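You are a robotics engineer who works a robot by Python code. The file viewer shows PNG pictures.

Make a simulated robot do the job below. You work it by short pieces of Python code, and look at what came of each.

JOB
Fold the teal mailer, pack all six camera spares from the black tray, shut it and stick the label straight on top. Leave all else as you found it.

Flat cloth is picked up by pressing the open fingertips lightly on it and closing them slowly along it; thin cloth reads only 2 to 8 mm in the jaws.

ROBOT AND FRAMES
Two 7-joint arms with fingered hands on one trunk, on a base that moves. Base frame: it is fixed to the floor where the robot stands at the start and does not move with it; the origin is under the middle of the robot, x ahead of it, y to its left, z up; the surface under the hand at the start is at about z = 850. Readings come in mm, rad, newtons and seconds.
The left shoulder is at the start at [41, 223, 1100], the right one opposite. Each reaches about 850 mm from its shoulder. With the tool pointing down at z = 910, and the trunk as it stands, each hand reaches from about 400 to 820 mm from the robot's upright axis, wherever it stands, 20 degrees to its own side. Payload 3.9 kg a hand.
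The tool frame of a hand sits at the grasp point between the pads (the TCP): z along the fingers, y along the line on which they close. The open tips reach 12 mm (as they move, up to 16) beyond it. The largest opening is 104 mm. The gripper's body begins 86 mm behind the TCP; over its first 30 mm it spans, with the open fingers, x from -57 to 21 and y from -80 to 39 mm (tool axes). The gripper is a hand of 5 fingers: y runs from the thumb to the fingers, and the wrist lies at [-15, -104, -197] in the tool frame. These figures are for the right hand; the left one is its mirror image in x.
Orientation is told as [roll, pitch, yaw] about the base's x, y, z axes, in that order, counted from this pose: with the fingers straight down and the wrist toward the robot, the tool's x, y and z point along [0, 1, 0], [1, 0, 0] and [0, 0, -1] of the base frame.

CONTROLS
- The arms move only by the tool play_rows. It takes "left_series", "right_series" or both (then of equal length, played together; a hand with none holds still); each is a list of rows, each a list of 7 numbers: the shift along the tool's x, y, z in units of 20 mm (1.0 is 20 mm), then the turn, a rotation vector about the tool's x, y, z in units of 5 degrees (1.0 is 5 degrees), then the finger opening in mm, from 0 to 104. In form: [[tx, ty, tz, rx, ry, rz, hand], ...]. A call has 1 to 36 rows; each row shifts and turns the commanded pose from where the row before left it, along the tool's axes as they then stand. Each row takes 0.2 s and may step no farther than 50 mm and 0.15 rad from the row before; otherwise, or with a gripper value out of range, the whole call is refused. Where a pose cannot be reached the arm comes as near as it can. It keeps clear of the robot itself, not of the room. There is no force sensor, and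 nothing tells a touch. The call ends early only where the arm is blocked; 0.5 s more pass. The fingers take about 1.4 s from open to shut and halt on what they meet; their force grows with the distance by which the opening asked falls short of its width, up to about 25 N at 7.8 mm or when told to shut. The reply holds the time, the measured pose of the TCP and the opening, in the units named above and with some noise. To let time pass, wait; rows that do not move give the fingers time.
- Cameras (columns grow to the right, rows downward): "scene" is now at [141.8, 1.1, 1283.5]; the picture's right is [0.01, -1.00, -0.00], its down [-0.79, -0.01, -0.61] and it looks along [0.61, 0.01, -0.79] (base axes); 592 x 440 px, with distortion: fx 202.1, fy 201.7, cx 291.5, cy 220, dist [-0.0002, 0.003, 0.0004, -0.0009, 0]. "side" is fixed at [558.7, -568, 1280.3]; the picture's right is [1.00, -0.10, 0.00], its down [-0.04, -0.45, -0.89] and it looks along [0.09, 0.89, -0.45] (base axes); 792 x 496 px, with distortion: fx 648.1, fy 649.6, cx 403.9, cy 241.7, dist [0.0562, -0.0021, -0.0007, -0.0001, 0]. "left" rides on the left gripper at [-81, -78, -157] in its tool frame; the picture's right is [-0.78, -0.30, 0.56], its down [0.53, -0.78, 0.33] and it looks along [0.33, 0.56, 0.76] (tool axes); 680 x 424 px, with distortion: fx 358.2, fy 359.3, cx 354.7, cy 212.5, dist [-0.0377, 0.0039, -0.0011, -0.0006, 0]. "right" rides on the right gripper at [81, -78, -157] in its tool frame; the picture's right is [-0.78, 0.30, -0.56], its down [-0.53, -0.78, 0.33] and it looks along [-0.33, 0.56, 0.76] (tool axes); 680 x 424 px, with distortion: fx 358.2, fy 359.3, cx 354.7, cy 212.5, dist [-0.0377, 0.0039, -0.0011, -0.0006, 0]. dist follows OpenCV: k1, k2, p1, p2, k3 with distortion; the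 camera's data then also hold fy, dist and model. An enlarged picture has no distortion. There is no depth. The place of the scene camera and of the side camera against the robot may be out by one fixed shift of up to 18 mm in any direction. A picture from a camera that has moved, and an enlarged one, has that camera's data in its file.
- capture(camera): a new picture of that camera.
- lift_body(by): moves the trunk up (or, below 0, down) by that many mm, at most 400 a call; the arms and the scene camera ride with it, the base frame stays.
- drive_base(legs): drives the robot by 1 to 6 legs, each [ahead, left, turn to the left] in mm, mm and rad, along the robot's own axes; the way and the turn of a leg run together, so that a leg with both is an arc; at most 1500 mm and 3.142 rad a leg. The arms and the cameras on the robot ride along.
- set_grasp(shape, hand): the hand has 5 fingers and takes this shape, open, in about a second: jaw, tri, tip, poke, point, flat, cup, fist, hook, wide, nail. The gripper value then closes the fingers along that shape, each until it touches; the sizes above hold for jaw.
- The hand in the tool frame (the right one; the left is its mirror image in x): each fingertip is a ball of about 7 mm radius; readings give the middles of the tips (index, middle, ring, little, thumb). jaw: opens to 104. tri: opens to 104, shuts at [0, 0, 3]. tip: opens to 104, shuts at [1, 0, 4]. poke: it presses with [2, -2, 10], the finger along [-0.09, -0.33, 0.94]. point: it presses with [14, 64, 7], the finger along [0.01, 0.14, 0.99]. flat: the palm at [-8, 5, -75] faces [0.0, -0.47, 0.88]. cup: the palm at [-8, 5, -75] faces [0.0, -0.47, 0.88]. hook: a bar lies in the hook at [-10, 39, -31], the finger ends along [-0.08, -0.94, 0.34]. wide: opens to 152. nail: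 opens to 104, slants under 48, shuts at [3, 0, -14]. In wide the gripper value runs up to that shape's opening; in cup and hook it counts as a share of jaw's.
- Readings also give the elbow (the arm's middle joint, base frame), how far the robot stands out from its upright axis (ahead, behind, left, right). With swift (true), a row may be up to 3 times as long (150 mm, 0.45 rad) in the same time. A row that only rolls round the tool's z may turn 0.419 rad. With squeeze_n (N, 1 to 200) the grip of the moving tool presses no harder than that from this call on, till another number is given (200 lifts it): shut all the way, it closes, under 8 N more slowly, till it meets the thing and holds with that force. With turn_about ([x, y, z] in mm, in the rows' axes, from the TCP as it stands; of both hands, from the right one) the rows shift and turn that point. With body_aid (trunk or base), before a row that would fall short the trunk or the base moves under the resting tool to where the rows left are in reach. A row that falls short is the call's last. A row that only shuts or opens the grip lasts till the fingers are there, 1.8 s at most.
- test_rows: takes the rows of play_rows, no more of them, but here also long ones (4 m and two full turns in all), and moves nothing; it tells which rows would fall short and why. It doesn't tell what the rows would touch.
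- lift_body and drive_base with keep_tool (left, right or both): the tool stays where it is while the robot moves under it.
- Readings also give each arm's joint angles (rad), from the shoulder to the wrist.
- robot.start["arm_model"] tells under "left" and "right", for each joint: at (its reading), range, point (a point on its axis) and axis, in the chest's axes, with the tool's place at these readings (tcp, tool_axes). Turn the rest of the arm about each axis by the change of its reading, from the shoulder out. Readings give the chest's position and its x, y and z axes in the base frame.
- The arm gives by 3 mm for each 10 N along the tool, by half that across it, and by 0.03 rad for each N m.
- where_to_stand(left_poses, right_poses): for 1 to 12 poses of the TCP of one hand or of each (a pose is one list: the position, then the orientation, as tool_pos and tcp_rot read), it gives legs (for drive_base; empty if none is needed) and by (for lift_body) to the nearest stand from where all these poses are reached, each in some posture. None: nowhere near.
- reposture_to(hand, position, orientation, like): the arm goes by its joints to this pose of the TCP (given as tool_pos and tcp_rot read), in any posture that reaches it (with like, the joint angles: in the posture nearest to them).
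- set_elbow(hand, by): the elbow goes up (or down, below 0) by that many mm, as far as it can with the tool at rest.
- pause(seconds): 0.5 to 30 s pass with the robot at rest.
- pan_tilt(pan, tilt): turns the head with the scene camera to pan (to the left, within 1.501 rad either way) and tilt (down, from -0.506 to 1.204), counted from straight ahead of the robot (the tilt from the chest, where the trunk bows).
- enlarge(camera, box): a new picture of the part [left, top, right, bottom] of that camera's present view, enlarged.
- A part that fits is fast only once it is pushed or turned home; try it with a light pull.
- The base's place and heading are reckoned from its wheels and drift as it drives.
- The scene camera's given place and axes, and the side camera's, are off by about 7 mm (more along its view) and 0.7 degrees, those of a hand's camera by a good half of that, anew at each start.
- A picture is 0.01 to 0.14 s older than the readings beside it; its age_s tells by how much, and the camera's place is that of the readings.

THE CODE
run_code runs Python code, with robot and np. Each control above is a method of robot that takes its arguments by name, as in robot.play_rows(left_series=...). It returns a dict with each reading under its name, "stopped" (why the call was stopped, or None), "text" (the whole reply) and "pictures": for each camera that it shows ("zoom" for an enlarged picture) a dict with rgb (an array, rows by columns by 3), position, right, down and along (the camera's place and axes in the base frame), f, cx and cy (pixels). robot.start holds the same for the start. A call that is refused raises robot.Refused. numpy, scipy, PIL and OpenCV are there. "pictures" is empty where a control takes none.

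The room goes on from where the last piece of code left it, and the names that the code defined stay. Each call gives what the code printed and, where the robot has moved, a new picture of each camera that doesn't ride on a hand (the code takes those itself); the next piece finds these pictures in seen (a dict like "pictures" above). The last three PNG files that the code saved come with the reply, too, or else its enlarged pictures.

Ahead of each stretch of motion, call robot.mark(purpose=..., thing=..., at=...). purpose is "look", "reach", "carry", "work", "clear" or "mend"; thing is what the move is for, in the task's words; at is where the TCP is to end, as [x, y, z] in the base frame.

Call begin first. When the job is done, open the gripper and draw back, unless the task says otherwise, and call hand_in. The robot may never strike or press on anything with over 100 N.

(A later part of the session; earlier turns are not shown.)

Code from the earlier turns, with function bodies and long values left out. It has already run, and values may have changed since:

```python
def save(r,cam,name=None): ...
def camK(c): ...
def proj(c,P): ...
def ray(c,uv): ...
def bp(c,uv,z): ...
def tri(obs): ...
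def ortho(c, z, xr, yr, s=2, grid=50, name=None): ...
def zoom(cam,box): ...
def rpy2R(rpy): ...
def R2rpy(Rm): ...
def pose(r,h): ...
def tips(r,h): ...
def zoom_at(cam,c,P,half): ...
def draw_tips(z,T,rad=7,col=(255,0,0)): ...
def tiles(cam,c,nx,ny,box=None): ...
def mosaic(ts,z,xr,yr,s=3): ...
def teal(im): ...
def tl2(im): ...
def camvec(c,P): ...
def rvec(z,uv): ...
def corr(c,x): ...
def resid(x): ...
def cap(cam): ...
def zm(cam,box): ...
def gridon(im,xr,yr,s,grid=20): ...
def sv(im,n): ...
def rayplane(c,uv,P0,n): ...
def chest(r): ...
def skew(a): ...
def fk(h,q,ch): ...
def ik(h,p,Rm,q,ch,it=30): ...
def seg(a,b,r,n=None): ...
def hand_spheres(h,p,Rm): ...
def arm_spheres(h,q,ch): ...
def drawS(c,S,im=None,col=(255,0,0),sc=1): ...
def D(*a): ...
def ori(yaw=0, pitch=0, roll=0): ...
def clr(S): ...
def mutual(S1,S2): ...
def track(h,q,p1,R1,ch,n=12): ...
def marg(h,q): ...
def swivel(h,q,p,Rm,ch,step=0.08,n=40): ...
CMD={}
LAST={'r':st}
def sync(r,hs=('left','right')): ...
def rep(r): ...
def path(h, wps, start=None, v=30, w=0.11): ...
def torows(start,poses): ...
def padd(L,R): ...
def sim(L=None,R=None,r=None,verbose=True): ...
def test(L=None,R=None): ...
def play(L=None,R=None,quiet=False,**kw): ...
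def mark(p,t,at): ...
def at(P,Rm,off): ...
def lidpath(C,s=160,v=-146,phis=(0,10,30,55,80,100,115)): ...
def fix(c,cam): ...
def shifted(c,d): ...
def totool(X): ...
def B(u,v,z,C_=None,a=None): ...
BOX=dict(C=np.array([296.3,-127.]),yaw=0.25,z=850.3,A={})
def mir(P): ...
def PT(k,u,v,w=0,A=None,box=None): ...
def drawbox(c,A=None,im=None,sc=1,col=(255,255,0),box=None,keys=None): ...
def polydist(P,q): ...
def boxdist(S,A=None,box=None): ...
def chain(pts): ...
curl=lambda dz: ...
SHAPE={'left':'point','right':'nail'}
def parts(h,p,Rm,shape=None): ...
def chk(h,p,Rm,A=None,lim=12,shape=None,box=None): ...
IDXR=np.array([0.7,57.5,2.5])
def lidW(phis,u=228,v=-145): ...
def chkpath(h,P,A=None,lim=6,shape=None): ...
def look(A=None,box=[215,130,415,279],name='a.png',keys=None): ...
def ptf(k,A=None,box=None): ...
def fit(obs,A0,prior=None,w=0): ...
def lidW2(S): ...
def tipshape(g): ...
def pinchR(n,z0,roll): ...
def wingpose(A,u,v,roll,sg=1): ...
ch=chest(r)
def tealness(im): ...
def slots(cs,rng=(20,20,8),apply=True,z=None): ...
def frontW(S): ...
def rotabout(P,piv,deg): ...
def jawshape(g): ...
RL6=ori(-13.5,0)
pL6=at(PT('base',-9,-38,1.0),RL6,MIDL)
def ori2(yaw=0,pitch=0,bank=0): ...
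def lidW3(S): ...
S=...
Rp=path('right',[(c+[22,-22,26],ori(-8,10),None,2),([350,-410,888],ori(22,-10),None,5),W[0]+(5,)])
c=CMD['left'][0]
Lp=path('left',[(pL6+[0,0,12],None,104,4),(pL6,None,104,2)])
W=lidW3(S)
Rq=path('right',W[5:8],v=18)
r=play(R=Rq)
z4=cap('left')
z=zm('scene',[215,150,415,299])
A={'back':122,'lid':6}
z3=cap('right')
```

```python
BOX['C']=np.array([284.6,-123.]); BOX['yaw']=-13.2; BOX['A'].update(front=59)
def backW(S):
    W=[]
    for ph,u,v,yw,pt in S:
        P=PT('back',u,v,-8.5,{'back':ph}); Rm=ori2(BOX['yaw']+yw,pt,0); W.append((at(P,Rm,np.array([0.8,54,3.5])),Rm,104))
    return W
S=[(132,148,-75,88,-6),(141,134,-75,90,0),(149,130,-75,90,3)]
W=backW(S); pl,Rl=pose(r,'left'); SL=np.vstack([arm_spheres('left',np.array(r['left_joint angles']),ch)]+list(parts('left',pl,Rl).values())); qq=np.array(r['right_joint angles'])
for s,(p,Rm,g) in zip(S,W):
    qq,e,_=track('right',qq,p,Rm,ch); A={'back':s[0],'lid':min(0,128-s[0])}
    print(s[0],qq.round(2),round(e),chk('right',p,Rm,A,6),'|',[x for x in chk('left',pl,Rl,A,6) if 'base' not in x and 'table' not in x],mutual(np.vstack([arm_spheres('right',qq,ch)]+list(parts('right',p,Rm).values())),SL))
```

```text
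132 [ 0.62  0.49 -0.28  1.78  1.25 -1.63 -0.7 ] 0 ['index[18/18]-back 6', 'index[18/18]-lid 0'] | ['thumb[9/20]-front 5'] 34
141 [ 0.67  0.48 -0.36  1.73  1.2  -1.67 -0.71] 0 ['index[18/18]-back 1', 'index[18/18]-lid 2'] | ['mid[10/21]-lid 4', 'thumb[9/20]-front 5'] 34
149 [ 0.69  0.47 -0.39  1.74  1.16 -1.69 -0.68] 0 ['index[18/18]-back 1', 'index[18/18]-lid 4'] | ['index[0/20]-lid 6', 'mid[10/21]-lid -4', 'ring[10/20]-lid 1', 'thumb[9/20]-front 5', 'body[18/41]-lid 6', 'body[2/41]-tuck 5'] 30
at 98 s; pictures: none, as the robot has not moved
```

```python
mark('work','back wall of the teal mailer',W[-1][0])
r=play(R=path('right',W,v=12)); print(r['right_fingertips'][0],tips(r,'right')[0],tips(r,'left')[:2])
z4=cap('left'); z=zm('scene',[215,150,415,299]); slots([z4],apply=False)
A={'back':147,'lid':-18}
sv(drawbox(z,A,sc=2),'a.png'); z3=cap('right'); sv(drawbox(z3,A,sc=1.5),'b.png'); sv(drawbox(z4,A,sc=1.5),'c.png')
```

```text
t 99.2 stopped None
  left [ 206.2 -156.8  861.4] err [ 2.1 -1.   5.5] [-0.4 -1.9  0.3] g 97.1 q [1.17, 0.25, -1.57, 2.03, 0.46, -1.62, 1.49] clr (174, 583, 73)
  right [ 284.5 -256.3  905.8] err [-0.2 -1.1 12.3] [ 2.1 -1.   0.2] g 90.7 q [0.68, 0.48, -0.37, 1.76, 1.2, -1.68, -0.69] clr (535, 469, 116)
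[0.7, 51.1, 4.0] [ 295.331 -206.414  901.13 ] [[ 260.165 -176.211  860.329]
 [ 268.222 -159.816  860.187]]
base pose [ 284.1 -123.5  -13.1] score 15.8
at 101 s; pictures: scene, side, a.png, b.png, c.png
```

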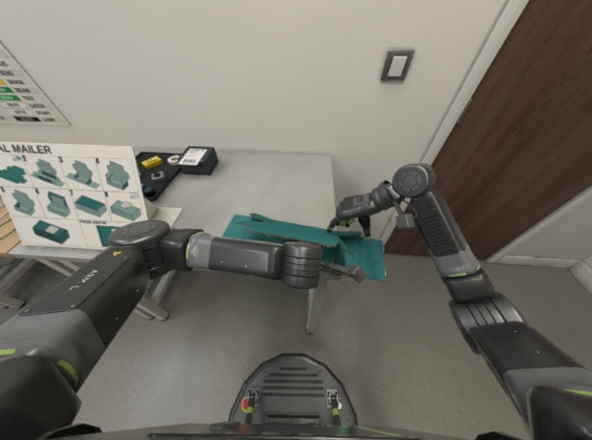

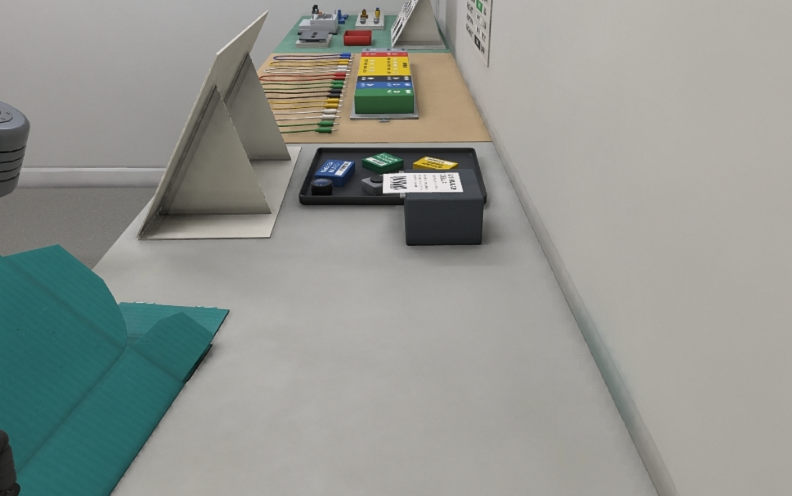

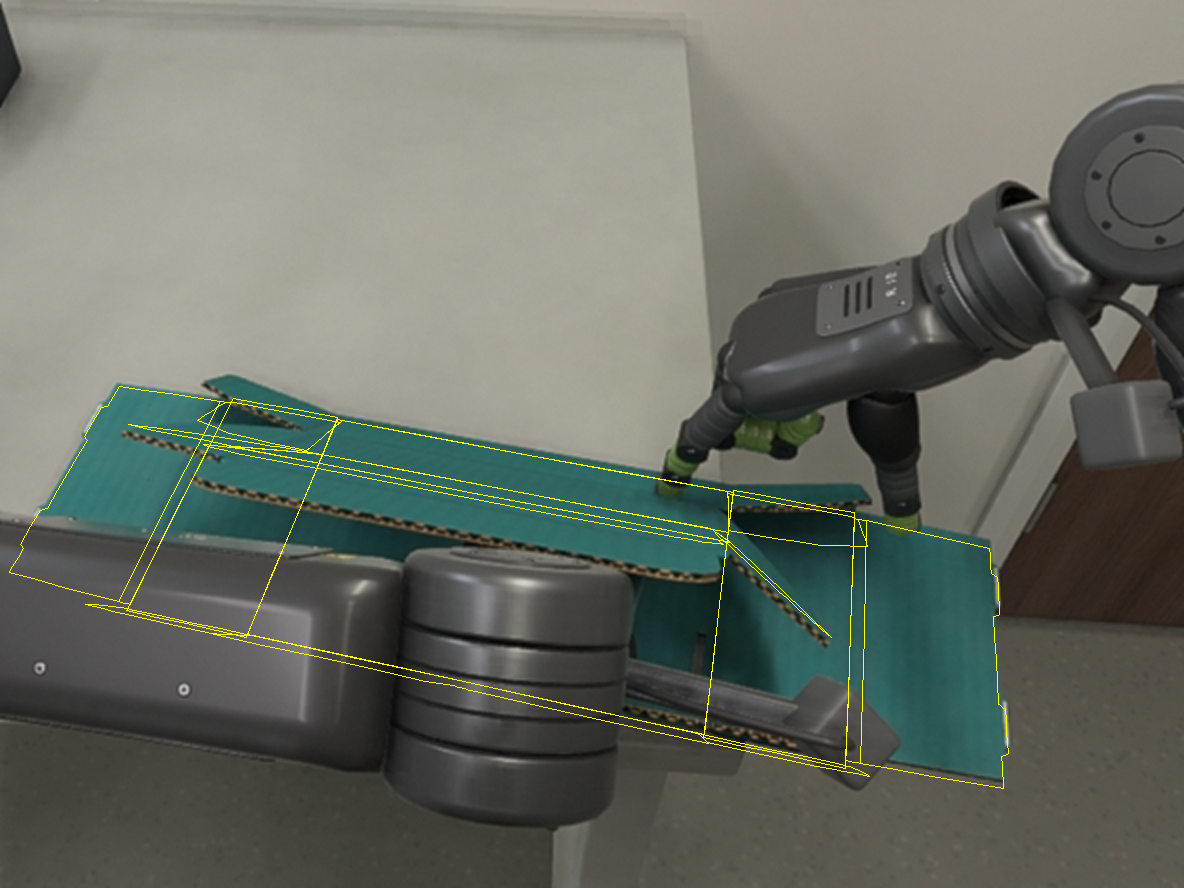

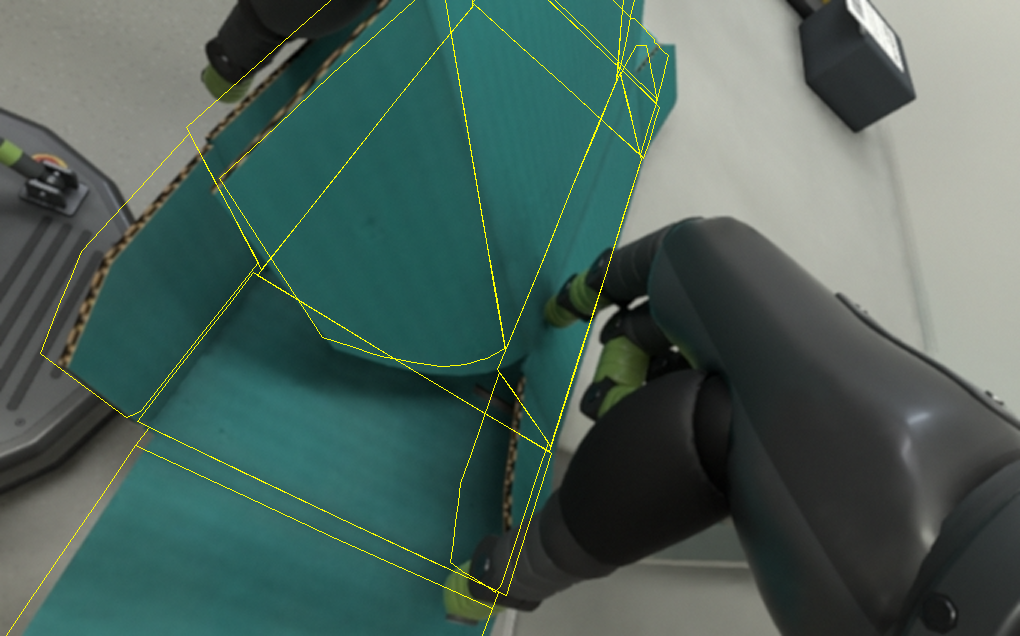

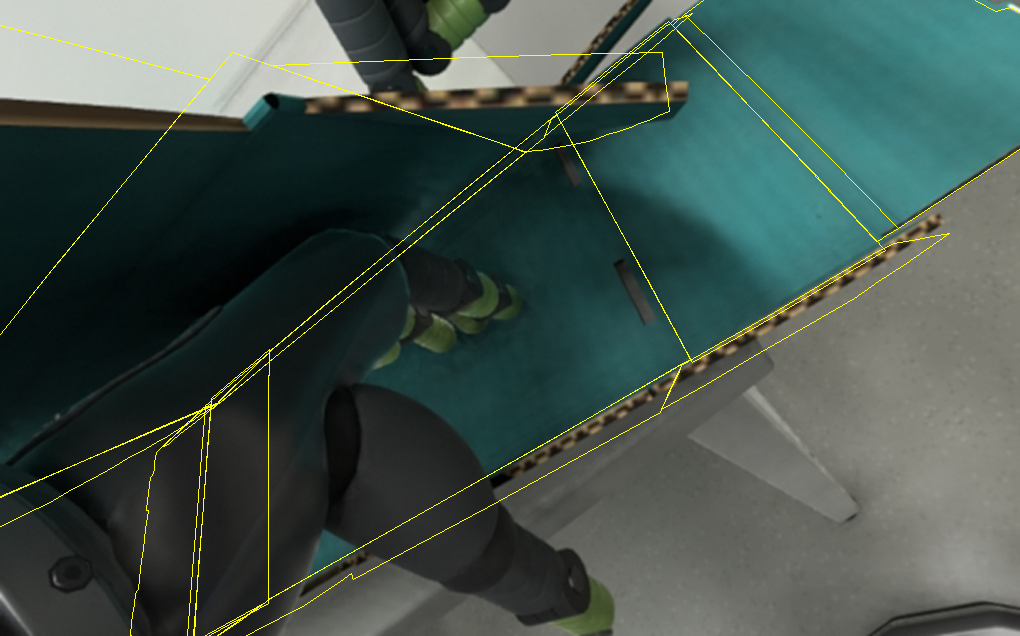

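```python
S=[(132,130,-75,90,0),(105,126,-80,88,-5),(80,120,-92,86,-8),(55,114,-125,84,-10),(48,112,-150,82,-10)]
W=backW(S); Rp=path('right',W,v=16)
chkpath('right',Rp[-4:],{'back':65,'lid':0}); sim(R=Rp)
mark('clear','back wall of the teal mailer',W[-1][0])
r=play(R=Rp); print(r['right_fingertips'][0],tips(r,'right')[0],tips(r,'left')[:2])
z4=cap('left'); z=zm('scene',[215,130,415,279]); slots([z4,z]); cs=cap('side')
A={'back':65,'lid':0}
sv(drawbox(z,A,sc=2),'a.png'); z3=cap('right'); sv(drawbox(z3,A,sc=1.5),'b.png'); sv(drawbox(cs,A,sc=1.5),'c.png')
```

```text
right 0 ['index[16/18]-back -6', 'index[14/18]-eBR -8', 'index[8/18]-wR -2', 'curl[14/53]-eBR 1', 'curl[0/53]-wR 3', 'body[11/41]-wR 5']
   right 1 ['index[12/18]-eBR -8', 'curl[11/53]-eBR 5']
   right 2 ['index[12/18]-eBR -6']
   right 3 ['index[12/18]-eBR -4']
sim rows 9 card,wall,table,jointmargin,err {'left': [174.0, 583.0, 73.0, 0.39, 0.0], 'right': [537.0, 413.0, 111.0, 0.34, 0.0]} mutual 84
t 104.1 stopped None
  left [ 207.6 -158.1  862.6] err [ 3.5 -2.3  6.7] [-0.4 -1.9  0.3] g 96.2 q [1.18, 0.24, -1.57, 2.03, 0.46, -1.62, 1.49] clr (172, 580, 73)
  right [ 334.8 -344.   867.8] err [ 0.4 -0.4  0. ] [0.2 0.  0.2] g 98.2 q [0.59, 0.56, -0.18, 1.48, 1.33, -1.52, -0.98] clr (636, 418, 999)
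[0.5, 58.4, 2.5] [ 355.1   -289.752  875.681] [[ 261.546 -177.565  861.529]
 [ 266.995 -161.074  860.698]]
base pose [ 286.5 -123.2  -12.8] score 27.9
at 106 s; pictures: scene, side, a.png, b.png, c.png
```

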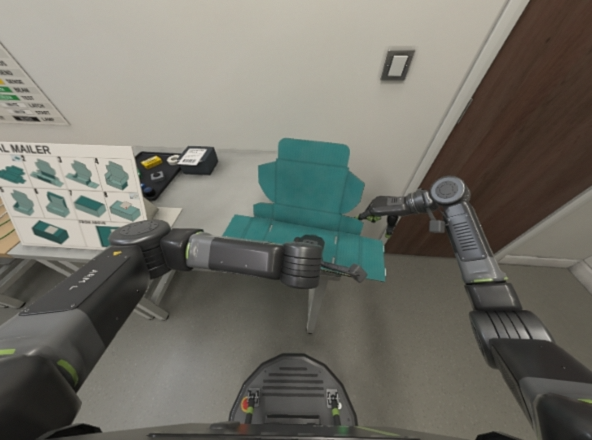

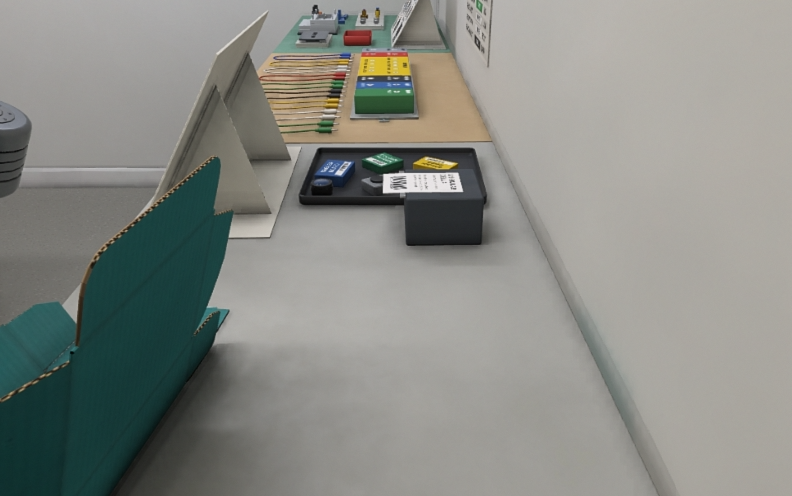

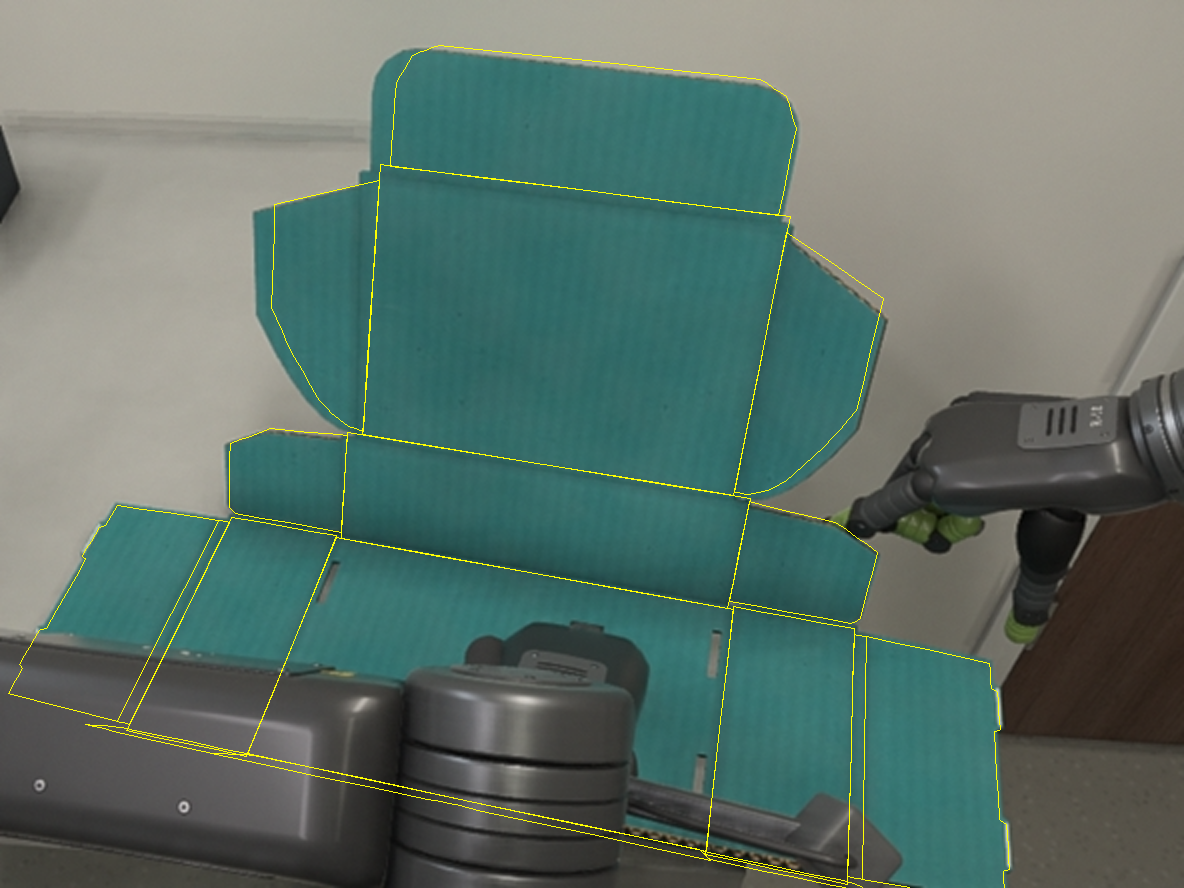

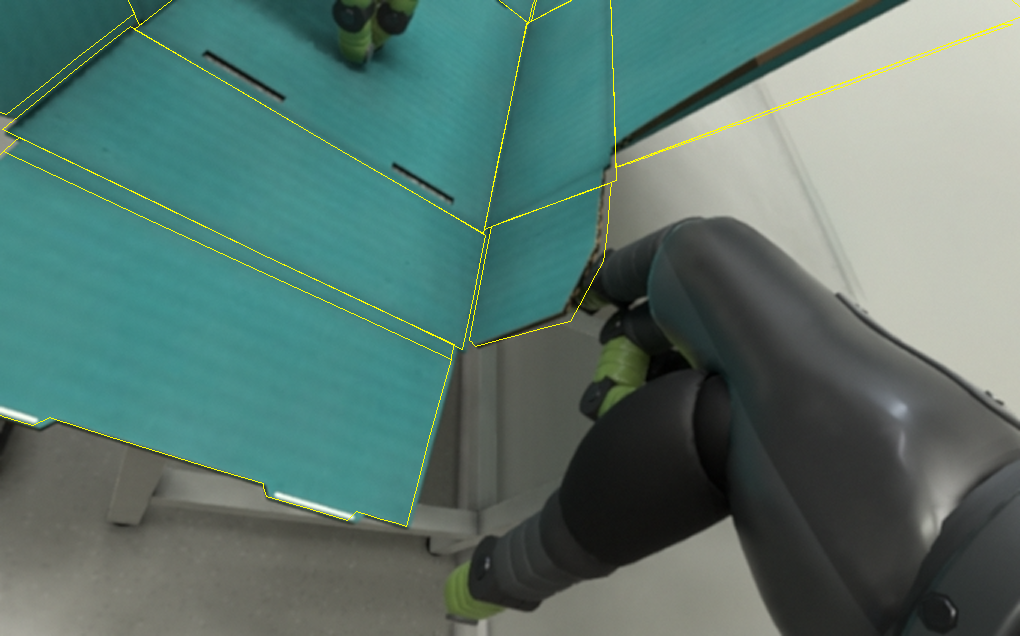

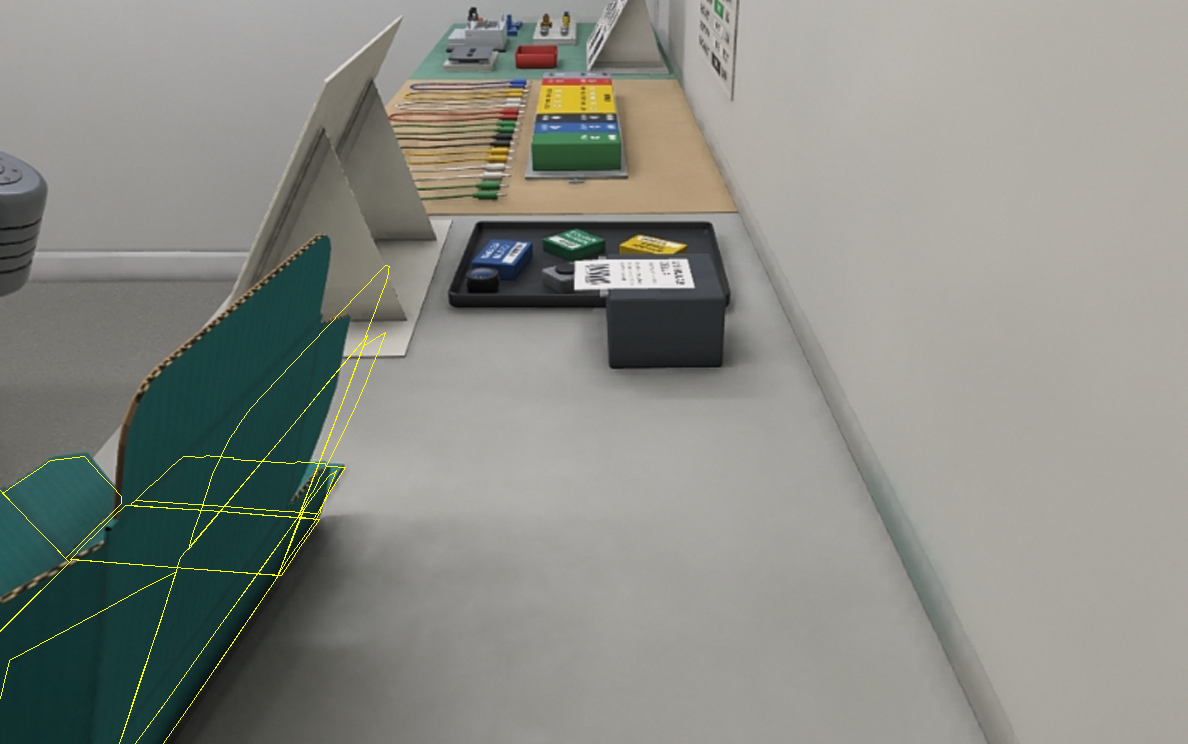

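```python
A=fit([(z,2,[('wL',256,156.5,254,212),('wL',202,156.5,257,315),('lid',282.5,101.3,360,172),('wR',256,-156.5,886,319),('wR',202,-156.5,859,428),('eBL',120.5,179,225,443),('eBR',120.5,-179,876,554)]),
 (cs,1.5,[('lid',282.5,-101.3,108,528),('wL',256,156.5,348,317),('eFL',-120.5,179,89,455)]),(z3,1.5,[('eBR',120.5,-179,565,312),('back',138.5,-110.3,606,165)])],dict(back=68,lid=8,wR=35,eBL=0,eBR=0,front=65))
BOX['A'].update({k:A[k] for k in ('back','lid','wR','front')}); BOX['C']=np.array([285.6,-123.2]); BOX['yaw']=-13.0
def earW(k,S,A0=None,tip=None,g=104):
    W=[]; sg=1 if k[1]=='B' else -1; sv_=1 if k[2]=='L' else -1
    for th,s,e,wn,yw,pt,bk in S:
        P=PT(k,sg*(73.5+s),sv_*(110.3+e),wn,{**(A0 or {}),k:th}); Rm=ori2(BOX['yaw']+yw,pt,bk); W.append((at(P,Rm,IDXR if tip is None else tip),Rm,g))
    return W
RL7=ori(BOX['yaw'],18); MID85=np.array([11.5,49.5,4.]); pL7=at(PT('base',13,58,2.5),RL7,MID85)
ql,e,_=track('left',np.array(r['left_joint angles']),pL7,RL7,ch); print(ql.round(2),clr(arm_spheres('left',ql,ch)),chk('left',pL7,RL7,{'front':88},8,'j85'))
SL=np.vstack([arm_spheres('left',ql,ch)]+list(parts('left',pL7,RL7,'j85').values()))
def evalW(h,S,W,Af,SO,q=None,lim=7,shape=None):
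    qq=np.array(LAST['r'][h+'_joint angles']) if q is None else q; ch=chest(LAST['r'])
    for s,(p,Rm,g) in zip(S,W):
        qq,e,_=track(h,qq,p,Rm,ch,6); sh=shape(g) if shape else None
        print(s[0],qq.round(2),round(e),chk(h,p,Rm,Af(s),lim,sh),mutual(np.vstack([arm_spheres(h,qq,ch)]+list(parts(h,p,Rm,sh).values())),SO),clr(arm_spheres(h,qq,ch))[0])
    return qq
S=[(0,40,52,-9,80,-10,0),(30,42,52,-9,72,-10,0),(60,44,52,-9,66,-10,0),(90,44,52,-9,62,-10,0),(115,44,52,-9,55,-8,0),(135,44,52,-9,45,-5,0)]
W=earW('eBR',S,{'back':74}); q=evalW('right',S,W,lambda s:{'eBR':s[0],'back':74,'front':88},SL)
```

```text
{'back': 72.7, 'lid': 0.1, 'wR': 30.7, 'eBL': -2.0, 'eBR': -2.1, 'front': 65.1} rms 0.91 max 1.7
[ 1.26  0.43 -1.4   1.79  0.98 -1.5   1.09] (164, 502, 74) ['index[18/18]-base -5', 'index-table -2', 'mid[21/21]-base -6', 'mid-table -3', 'ring[18/18]-base -2', 'ring-table 1', 'thumb[15/20]-front -10']
0 [ 0.54  0.6  -0.13  1.57  1.35 -1.52 -0.92] 0 ['index[14/18]-eBR -4'] 198 647
30 [ 0.4   0.63 -0.07  1.81  1.27 -1.46 -0.69] 0 ['index[16/18]-eBR -1'] 182 635
60 [ 0.32  0.61 -0.06  1.99  1.17 -1.43 -0.49] 0 ['index[18/18]-eBR 1'] 152 613
90 [ 0.31  0.57 -0.1   2.08  1.04 -1.43 -0.35] 0 ['index[18/18]-eBR 1'] 123 585
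115 [ 0.34  0.5  -0.19  2.15  0.85 -1.48 -0.15] 0 ['index[18/18]-eBR 1'] 99 555
135 [ 0.4   0.42 -0.3   2.17  0.62 -1.58  0.07] 0 ['index[18/18]-eBR 1'] 66 529
at 106 s; pictures: none, as the robot has not moved
```

```python
def MIDg(g,h='left'): return np.array([11.5*(1 if h=='left' else -1),7+g/2,4.])
RL7=ori(BOX['yaw'],17)
pa=at(PT('base',-6,58,3.5),RL7,MIDg(104)); pb=at(PT('base',-5,58,3.0),RL7,MIDg(84))
print(chk('left',pa,RL7,None,8,'j104'),chk('left',pb,RL7,{'front':85},8,'j84'))
c=CMD['left'][0]
Lp=path('left',[(c+[-1,2,14],None,104,2),(pa+[0,0,12],RL7,104),(pa,None,104,2)],v=25)
chkpath('left',Lp[2:-2],None,3,'j104'); sim(L=Lp)
mark('reach','base and front wall of the teal mailer',pb)
r=play(L=Lp); print(r['left_fingertips'])
mark('work','hold the front wall upright',pb)
r=play(L=path('left',[(pb,None,84,4)])); print(r['left_fingertips'],tips(r,'left'))
z4=cap('left'); z=zm('scene',[215,150,415,299]); slots([z4,z])
A={'front':85}
sv(drawbox(z,A,sc=2),'a.png'); sv(drawbox(z4,A,sc=1.5),'b.png')
```

```text
['index[20/20]-base -4', 'index-table -1', 'mid[21/21]-base -5', 'mid-table -2', 'ring[20/20]-base -1', 'ring-table 2', 'thumb[15/20]-front -2'] ['index[18/18]-base -4', 'index-table -1', 'mid[21/21]-base -5', 'mid-table -2', 'ring[18/18]-base -2', 'ring-table 1', 'thumb[13/20]-front -1']
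sim rows 8 card,wall,table,jointmargin,err {'left': [162.0, 531.0, 71.0, 0.38, 0.1], 'right': [636.0, 418.0, 999.0, 0.49, 0.0]} mutual 176
t 108.3 stopped None
  left [237.6 -65.8 879.1] err [ 1.2 -1.7  3.7] [-0.4 -0.9  0.2] g 95.2 q [1.25, 0.48, -1.4, 1.94, 0.93, -1.54, 1.18] clr (164, 532, 84)
  right [ 334.5 -343.8  867.9] err [ 0.1 -0.2  0.1] [0.2 0.  0.2] g 98.2 q [0.59, 0.56, -0.17, 1.48, 1.33, -1.52, -0.98] clr (636, 418, 999)
[[-6.6, 56.9, 3.0], [11.8, 56.5, 3.9], [28.3, 59.3, 0.3], [43.6, 56.3, -18.1], [-0.5, -60.7, 0.1]]
t 109.7 stopped None
  left [245.  -68.8 880.1] err [-1.7 -2.3  8.1] [-0.3  0.   0.1] g 93.0 q [1.25, 0.46, -1.39, 1.89, 0.96, -1.54, 1.15] clr (166, 524, 85)
  right [ 333.7 -344.5  868.2] err [-0.7 -0.9  0.4] [ 0.2 -0.1  0.2] g 98.2 q [0.59, 0.56, -0.17, 1.48, 1.33, -1.52, -0.98] clr (637, 420, 999)
[[-6.1, 52.3, 5.3], [11.9, 51.5, 3.8], [27.4, 51.9, 0.6], [43.0, 50.6, -15.1], [0.8, -62.1, -0.1]] [[290.883 -85.636 859.804]
 [294.573 -68.007 861.386]
 [299.31  -53.176 864.256]
 [306.052 -38.639 879.578]
 [187.318 -54.716 898.306]]
base pose [ 285.8 -123.1  -13.1] score 30.4
at 110 s; pictures: scene, side, a.png, b.png
```

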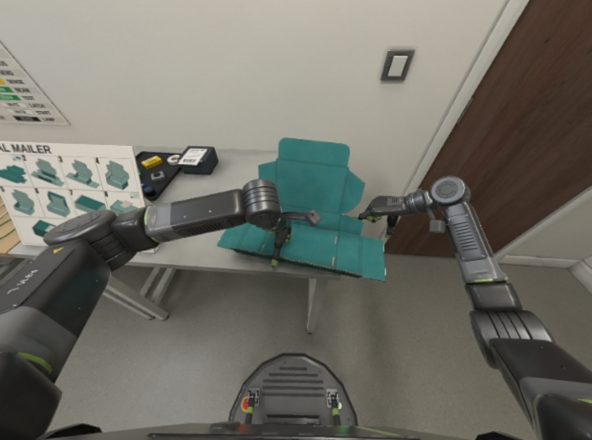

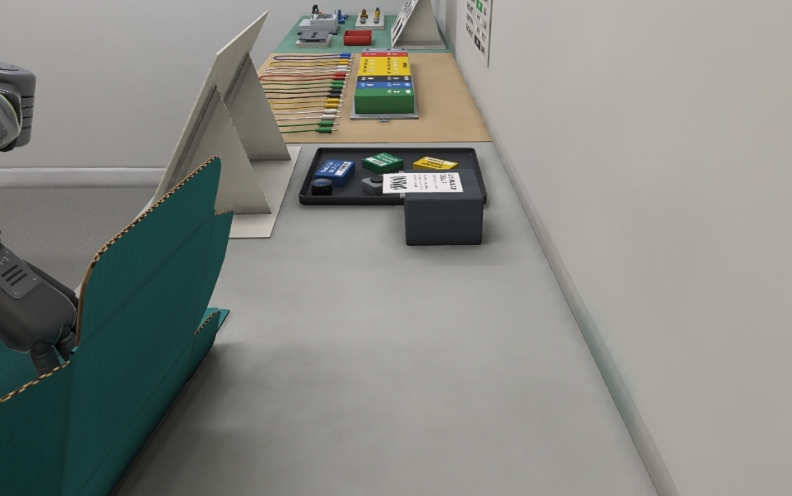

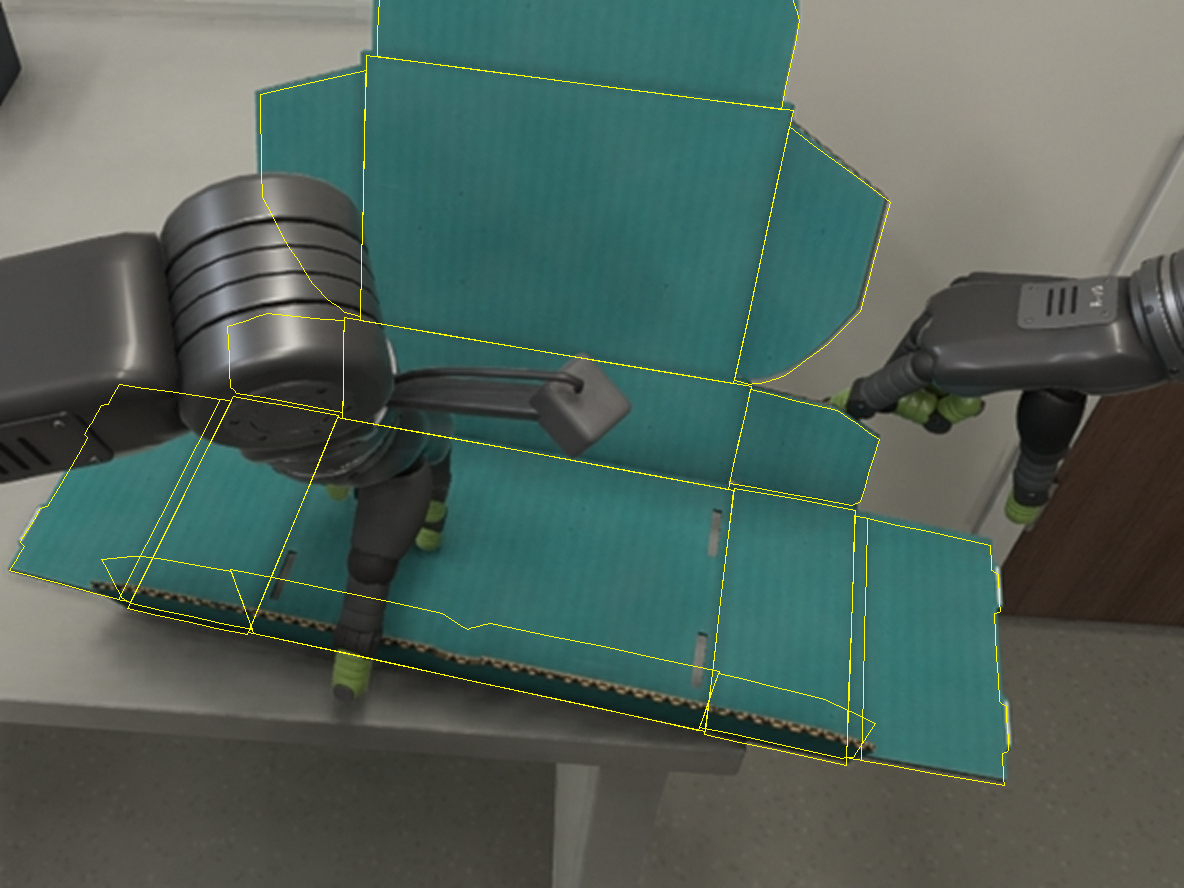

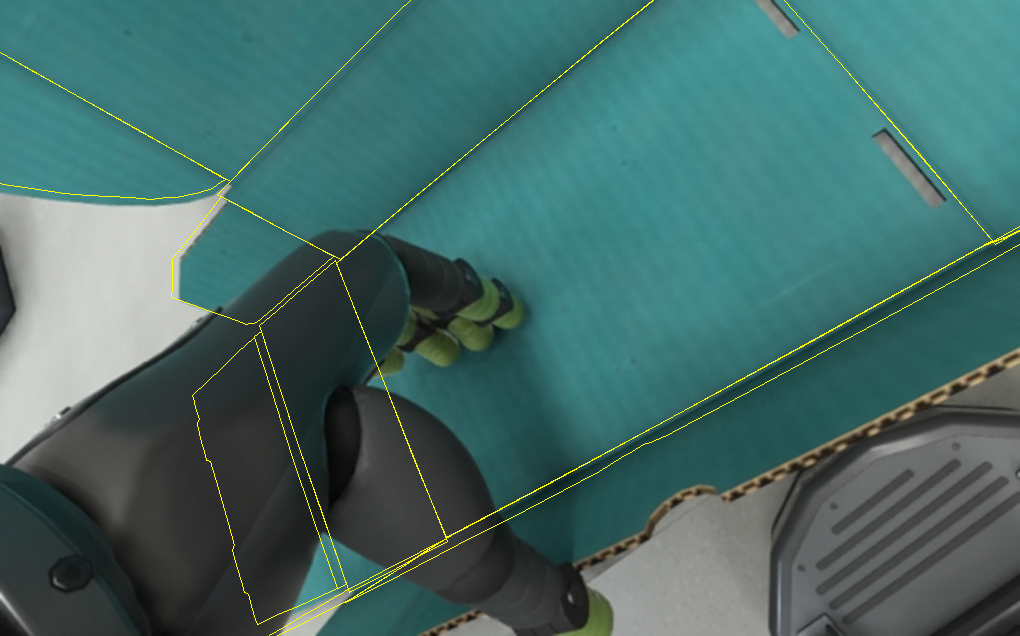

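```python
BOX['A'].update(front=72)
pl,Rl=pose(r,'left'); SL=np.vstack([arm_spheres('left',np.array(r['left_joint angles']),ch)]+list(parts('left',pl,Rl,'j95').values()))
IDXR=np.array([0.6,57.5,2.8])
SB=[(0,40,52,-11,80,-10,0),(30,42,52,-9,76,-10,0),(60,44,52,-9,72,-10,0),(90,44,52,-9,70,-10,0),(112,44,52,-9,68,-8,0),(130,44,52,-9,66,-5,0)]
WB=earW('eBR',SB,{'back':76}); q=evalW('right',SB,WB,lambda s:{'eBR':s[0],'back':76},SL)
SF=[(0,44,52,-13,100,0,0),(30,44,52,-9,100,-3,0),(60,44,52,-9,100,-6,0),(90,44,52,-9,100,-8,0),(112,44,52,-9,100,-8,0),(130,44,52,-9,100,-5,0)]
WF=earW('eFR',SF,{'front':75}); q=evalW('right',SF,WF,lambda s:{'eFR':s[0],'front':75,'eBR':68},SL,q)
```

```text
0 [ 0.55  0.6  -0.13  1.56  1.34 -1.52 -0.92] 0 ['index[14/18]-eBR -3'] 203 647
30 [ 0.43  0.62 -0.08  1.75  1.31 -1.49 -0.77] 0 ['index[16/18]-eBR -0'] 190 637
60 [ 0.36  0.62 -0.07  1.91  1.24 -1.46 -0.61] 0 ['index[18/18]-eBR 1'] 168 616
90 [ 0.36  0.58 -0.11  1.99  1.16 -1.45 -0.5 ] 0 ['index[18/18]-eBR 1'] 141 589
112 [ 0.4   0.54 -0.18  2.01  1.07 -1.48 -0.4 ] 0 ['index[18/18]-eBR 1'] 124 566
130 [ 0.47  0.51 -0.25  2.    0.99 -1.52 -0.32] 0 ['index[18/18]-eBR 1', 'body[25/41]-wR 2'] 105 547
0 [ 0.29  0.75 -0.13  2.14  1.45 -1.69 -0.79] 0 ['index[16/18]-eFR 1'] 146 610
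30 [ 0.36  0.72 -0.14  2.01  1.49 -1.69 -0.86] 0 ['index[16/18]-eFR 0'] 148 614
60 [ 0.43  0.68 -0.17  1.92  1.49 -1.69 -0.89] 0 ['index[18/18]-eFR 1'] 141 605
90 [ 0.48  0.62 -0.21  1.87  1.47 -1.67 -0.88] 0 ['index[18/18]-eFR 1'] 125 584
112 [ 0.5   0.58 -0.25  1.87  1.44 -1.66 -0.85] 0 ['index[18/18]-eFR 1'] 110 564
130 [ 0.54  0.56 -0.31  1.9   1.38 -1.67 -0.78] 0 ['index[18/18]-eFR 1'] 93 544
at 110 s; pictures: none, as the robot has not moved
```

```python
SB[-1]=(130,44,52,-9,60,-8,0); WB=earW('eBR',SB,{'back':76})
mark('work','back right ear of the teal mailer',WB[-1][0])
r=play(R=path('right',WB,v=16)); print(r['right_fingertips'][0],tips(r,'right')[0])
z=zm('scene',[265,185,395,282]); A={'eBR':128,'back':76}
sv(drawbox(z,A,sc=2),'a.png'); z3=cap('right'); sv(drawbox(z3,A,sc=1.5),'b.png')
```

```text
t 113.0 stopped None
  left [245.2 -69.  880.1] err [-1.5 -2.5  8.1] [-0.3  0.   0. ] g 93.0 q [1.25, 0.46, -1.39, 1.89, 0.96, -1.54, 1.15] clr (166, 524, 85)
  right [ 267.1 -258.4  899.4] err [ 0.3 -2.5  0.1] [ 0.1 -0.  -0.1] g 95.6 q [0.39, 0.48, -0.21, 2.08, 0.91, -1.48, -0.24] clr (548, 498, 114)
[1.2, 55.2, 3.6] [ 304.014 -217.398  903.594]
at 114 s; pictures: scene, side, a.png, b.png
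```

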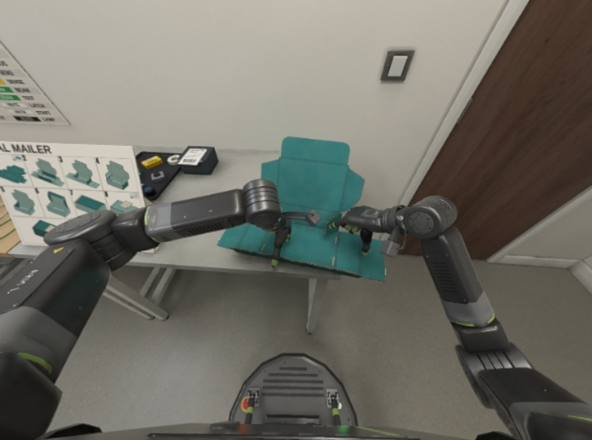

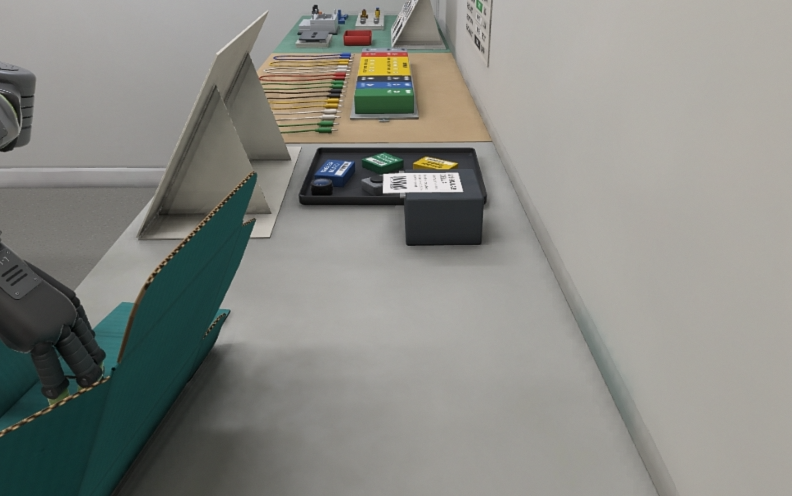

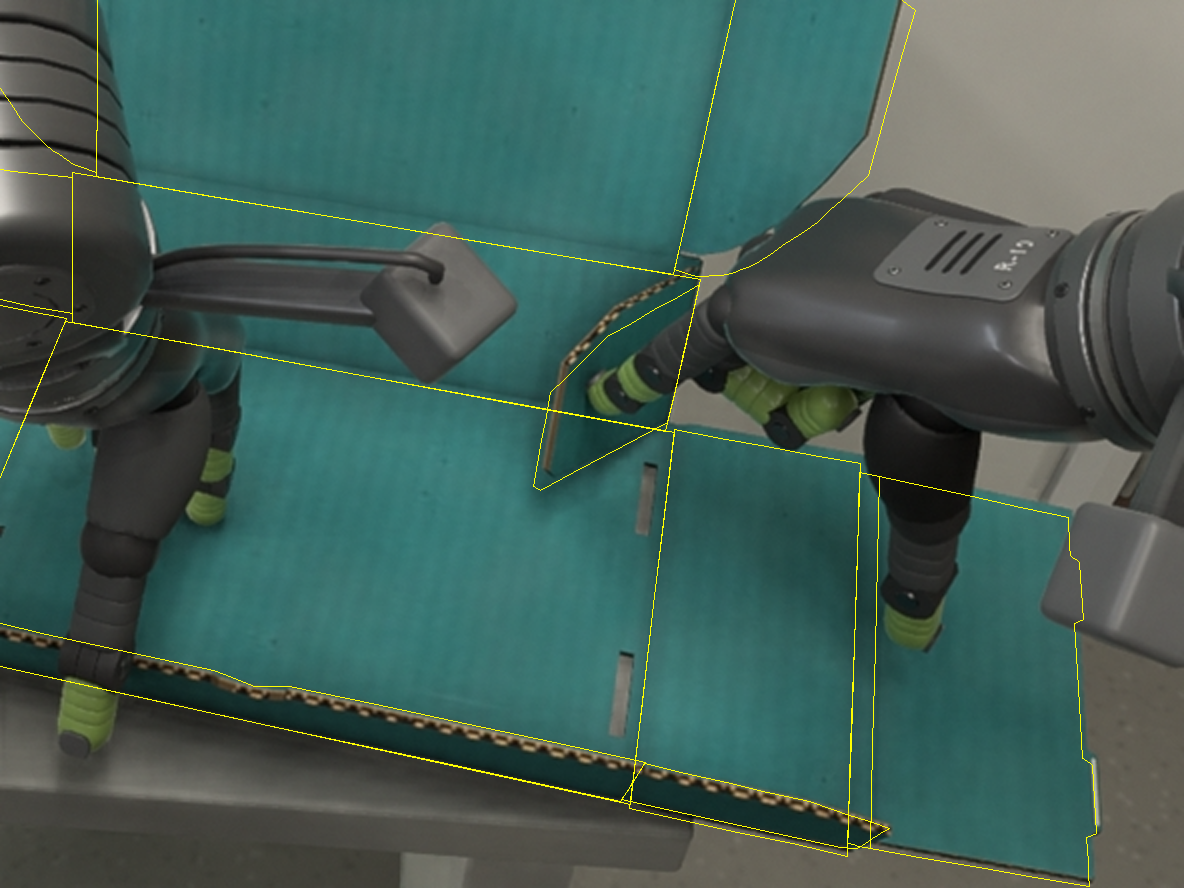

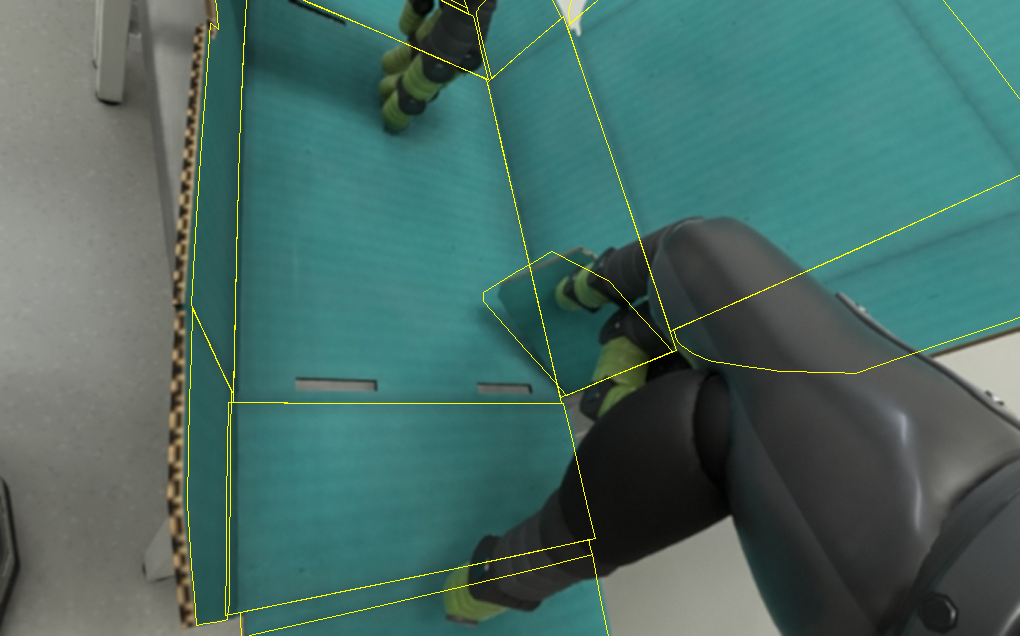

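```python
W1=earW('eBR',[(85,44,58,-10,72,-8,0)],{'back':72})
Rm=ori2(BOX['yaw']+88,-3,0)
W2=[(at(PT('base',0,-170,45),Rm,IDXR),Rm,104),(at(PT('base',-80,-200,42),WF[0][1],IDXR),WF[0][1],104),(at(PT('base',-112,-185,40),WF[0][1],IDXR),WF[0][1],104)]
WF=earW('eFR',[(0,44,54,-16,100,0,0)],{'front':72})+earW('eFR',SF[1:4],{'front':76})+earW('eFR',SF[4:],{'front':72})
Rp=path('right',W1+W2+WF[:1],v=25); chkpath('right',Rp[2:],{'eBR':63},4); sim(R=Rp)
mark('reach','front right ear of the teal mailer',WF[0][0])
r=play(R=Rp,quiet=True)
z=zm('scene',[265,185,395,282]); A={'eBR':63}; sv(drawbox(z,A,sc=2),'c.png')
mark('work','front right ear of the teal mailer',WF[-1][0])
r=play(R=path('right',WF[1:],v=16)); print(r['right_fingertips'][0],tips(r,'right')[0])
z=zm('scene',[265,185,395,282]); A={'eBR':63,'eFR':128}
sv(drawbox(z,A,sc=2),'a.png'); z3=cap('right'); sv(drawbox(z3,A,sc=1.5),'b.png')
```

```text
right 0 ['index[18/18]-eBR -3']
   right 7 ['index[16/18]-eFR 3']
sim rows 10 card,wall,table,jointmargin,err {'left': [166.0, 524.0, 85.0, 0.47, 0.0], 'right': [570.0, 496.0, 999.0, 0.29, 0.0]} mutual 128
t 118.9 stopped None
  left [245.  -68.4 880.6] err [-1.7 -1.9  8.6] [-0.2 -0.2  0.2] g 93.2 q [1.25, 0.46, -1.39, 1.89, 0.95, -1.54, 1.15] clr (165, 524, 84)
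  right [ 221.8 -253.1  905. ] err [ 0.2 -0.9  0.5] [ 0.2 -0.5  0. ] g 95.2 q [0.55, 0.61, -0.35, 1.93, 1.42, -1.62, -0.77] clr (546, 512, 115)
[0.9, 50.3, 4.1] [ 223.648 -202.661  905.481]
at 120 s; pictures: scene, side, c.png, a.png, b.png
```

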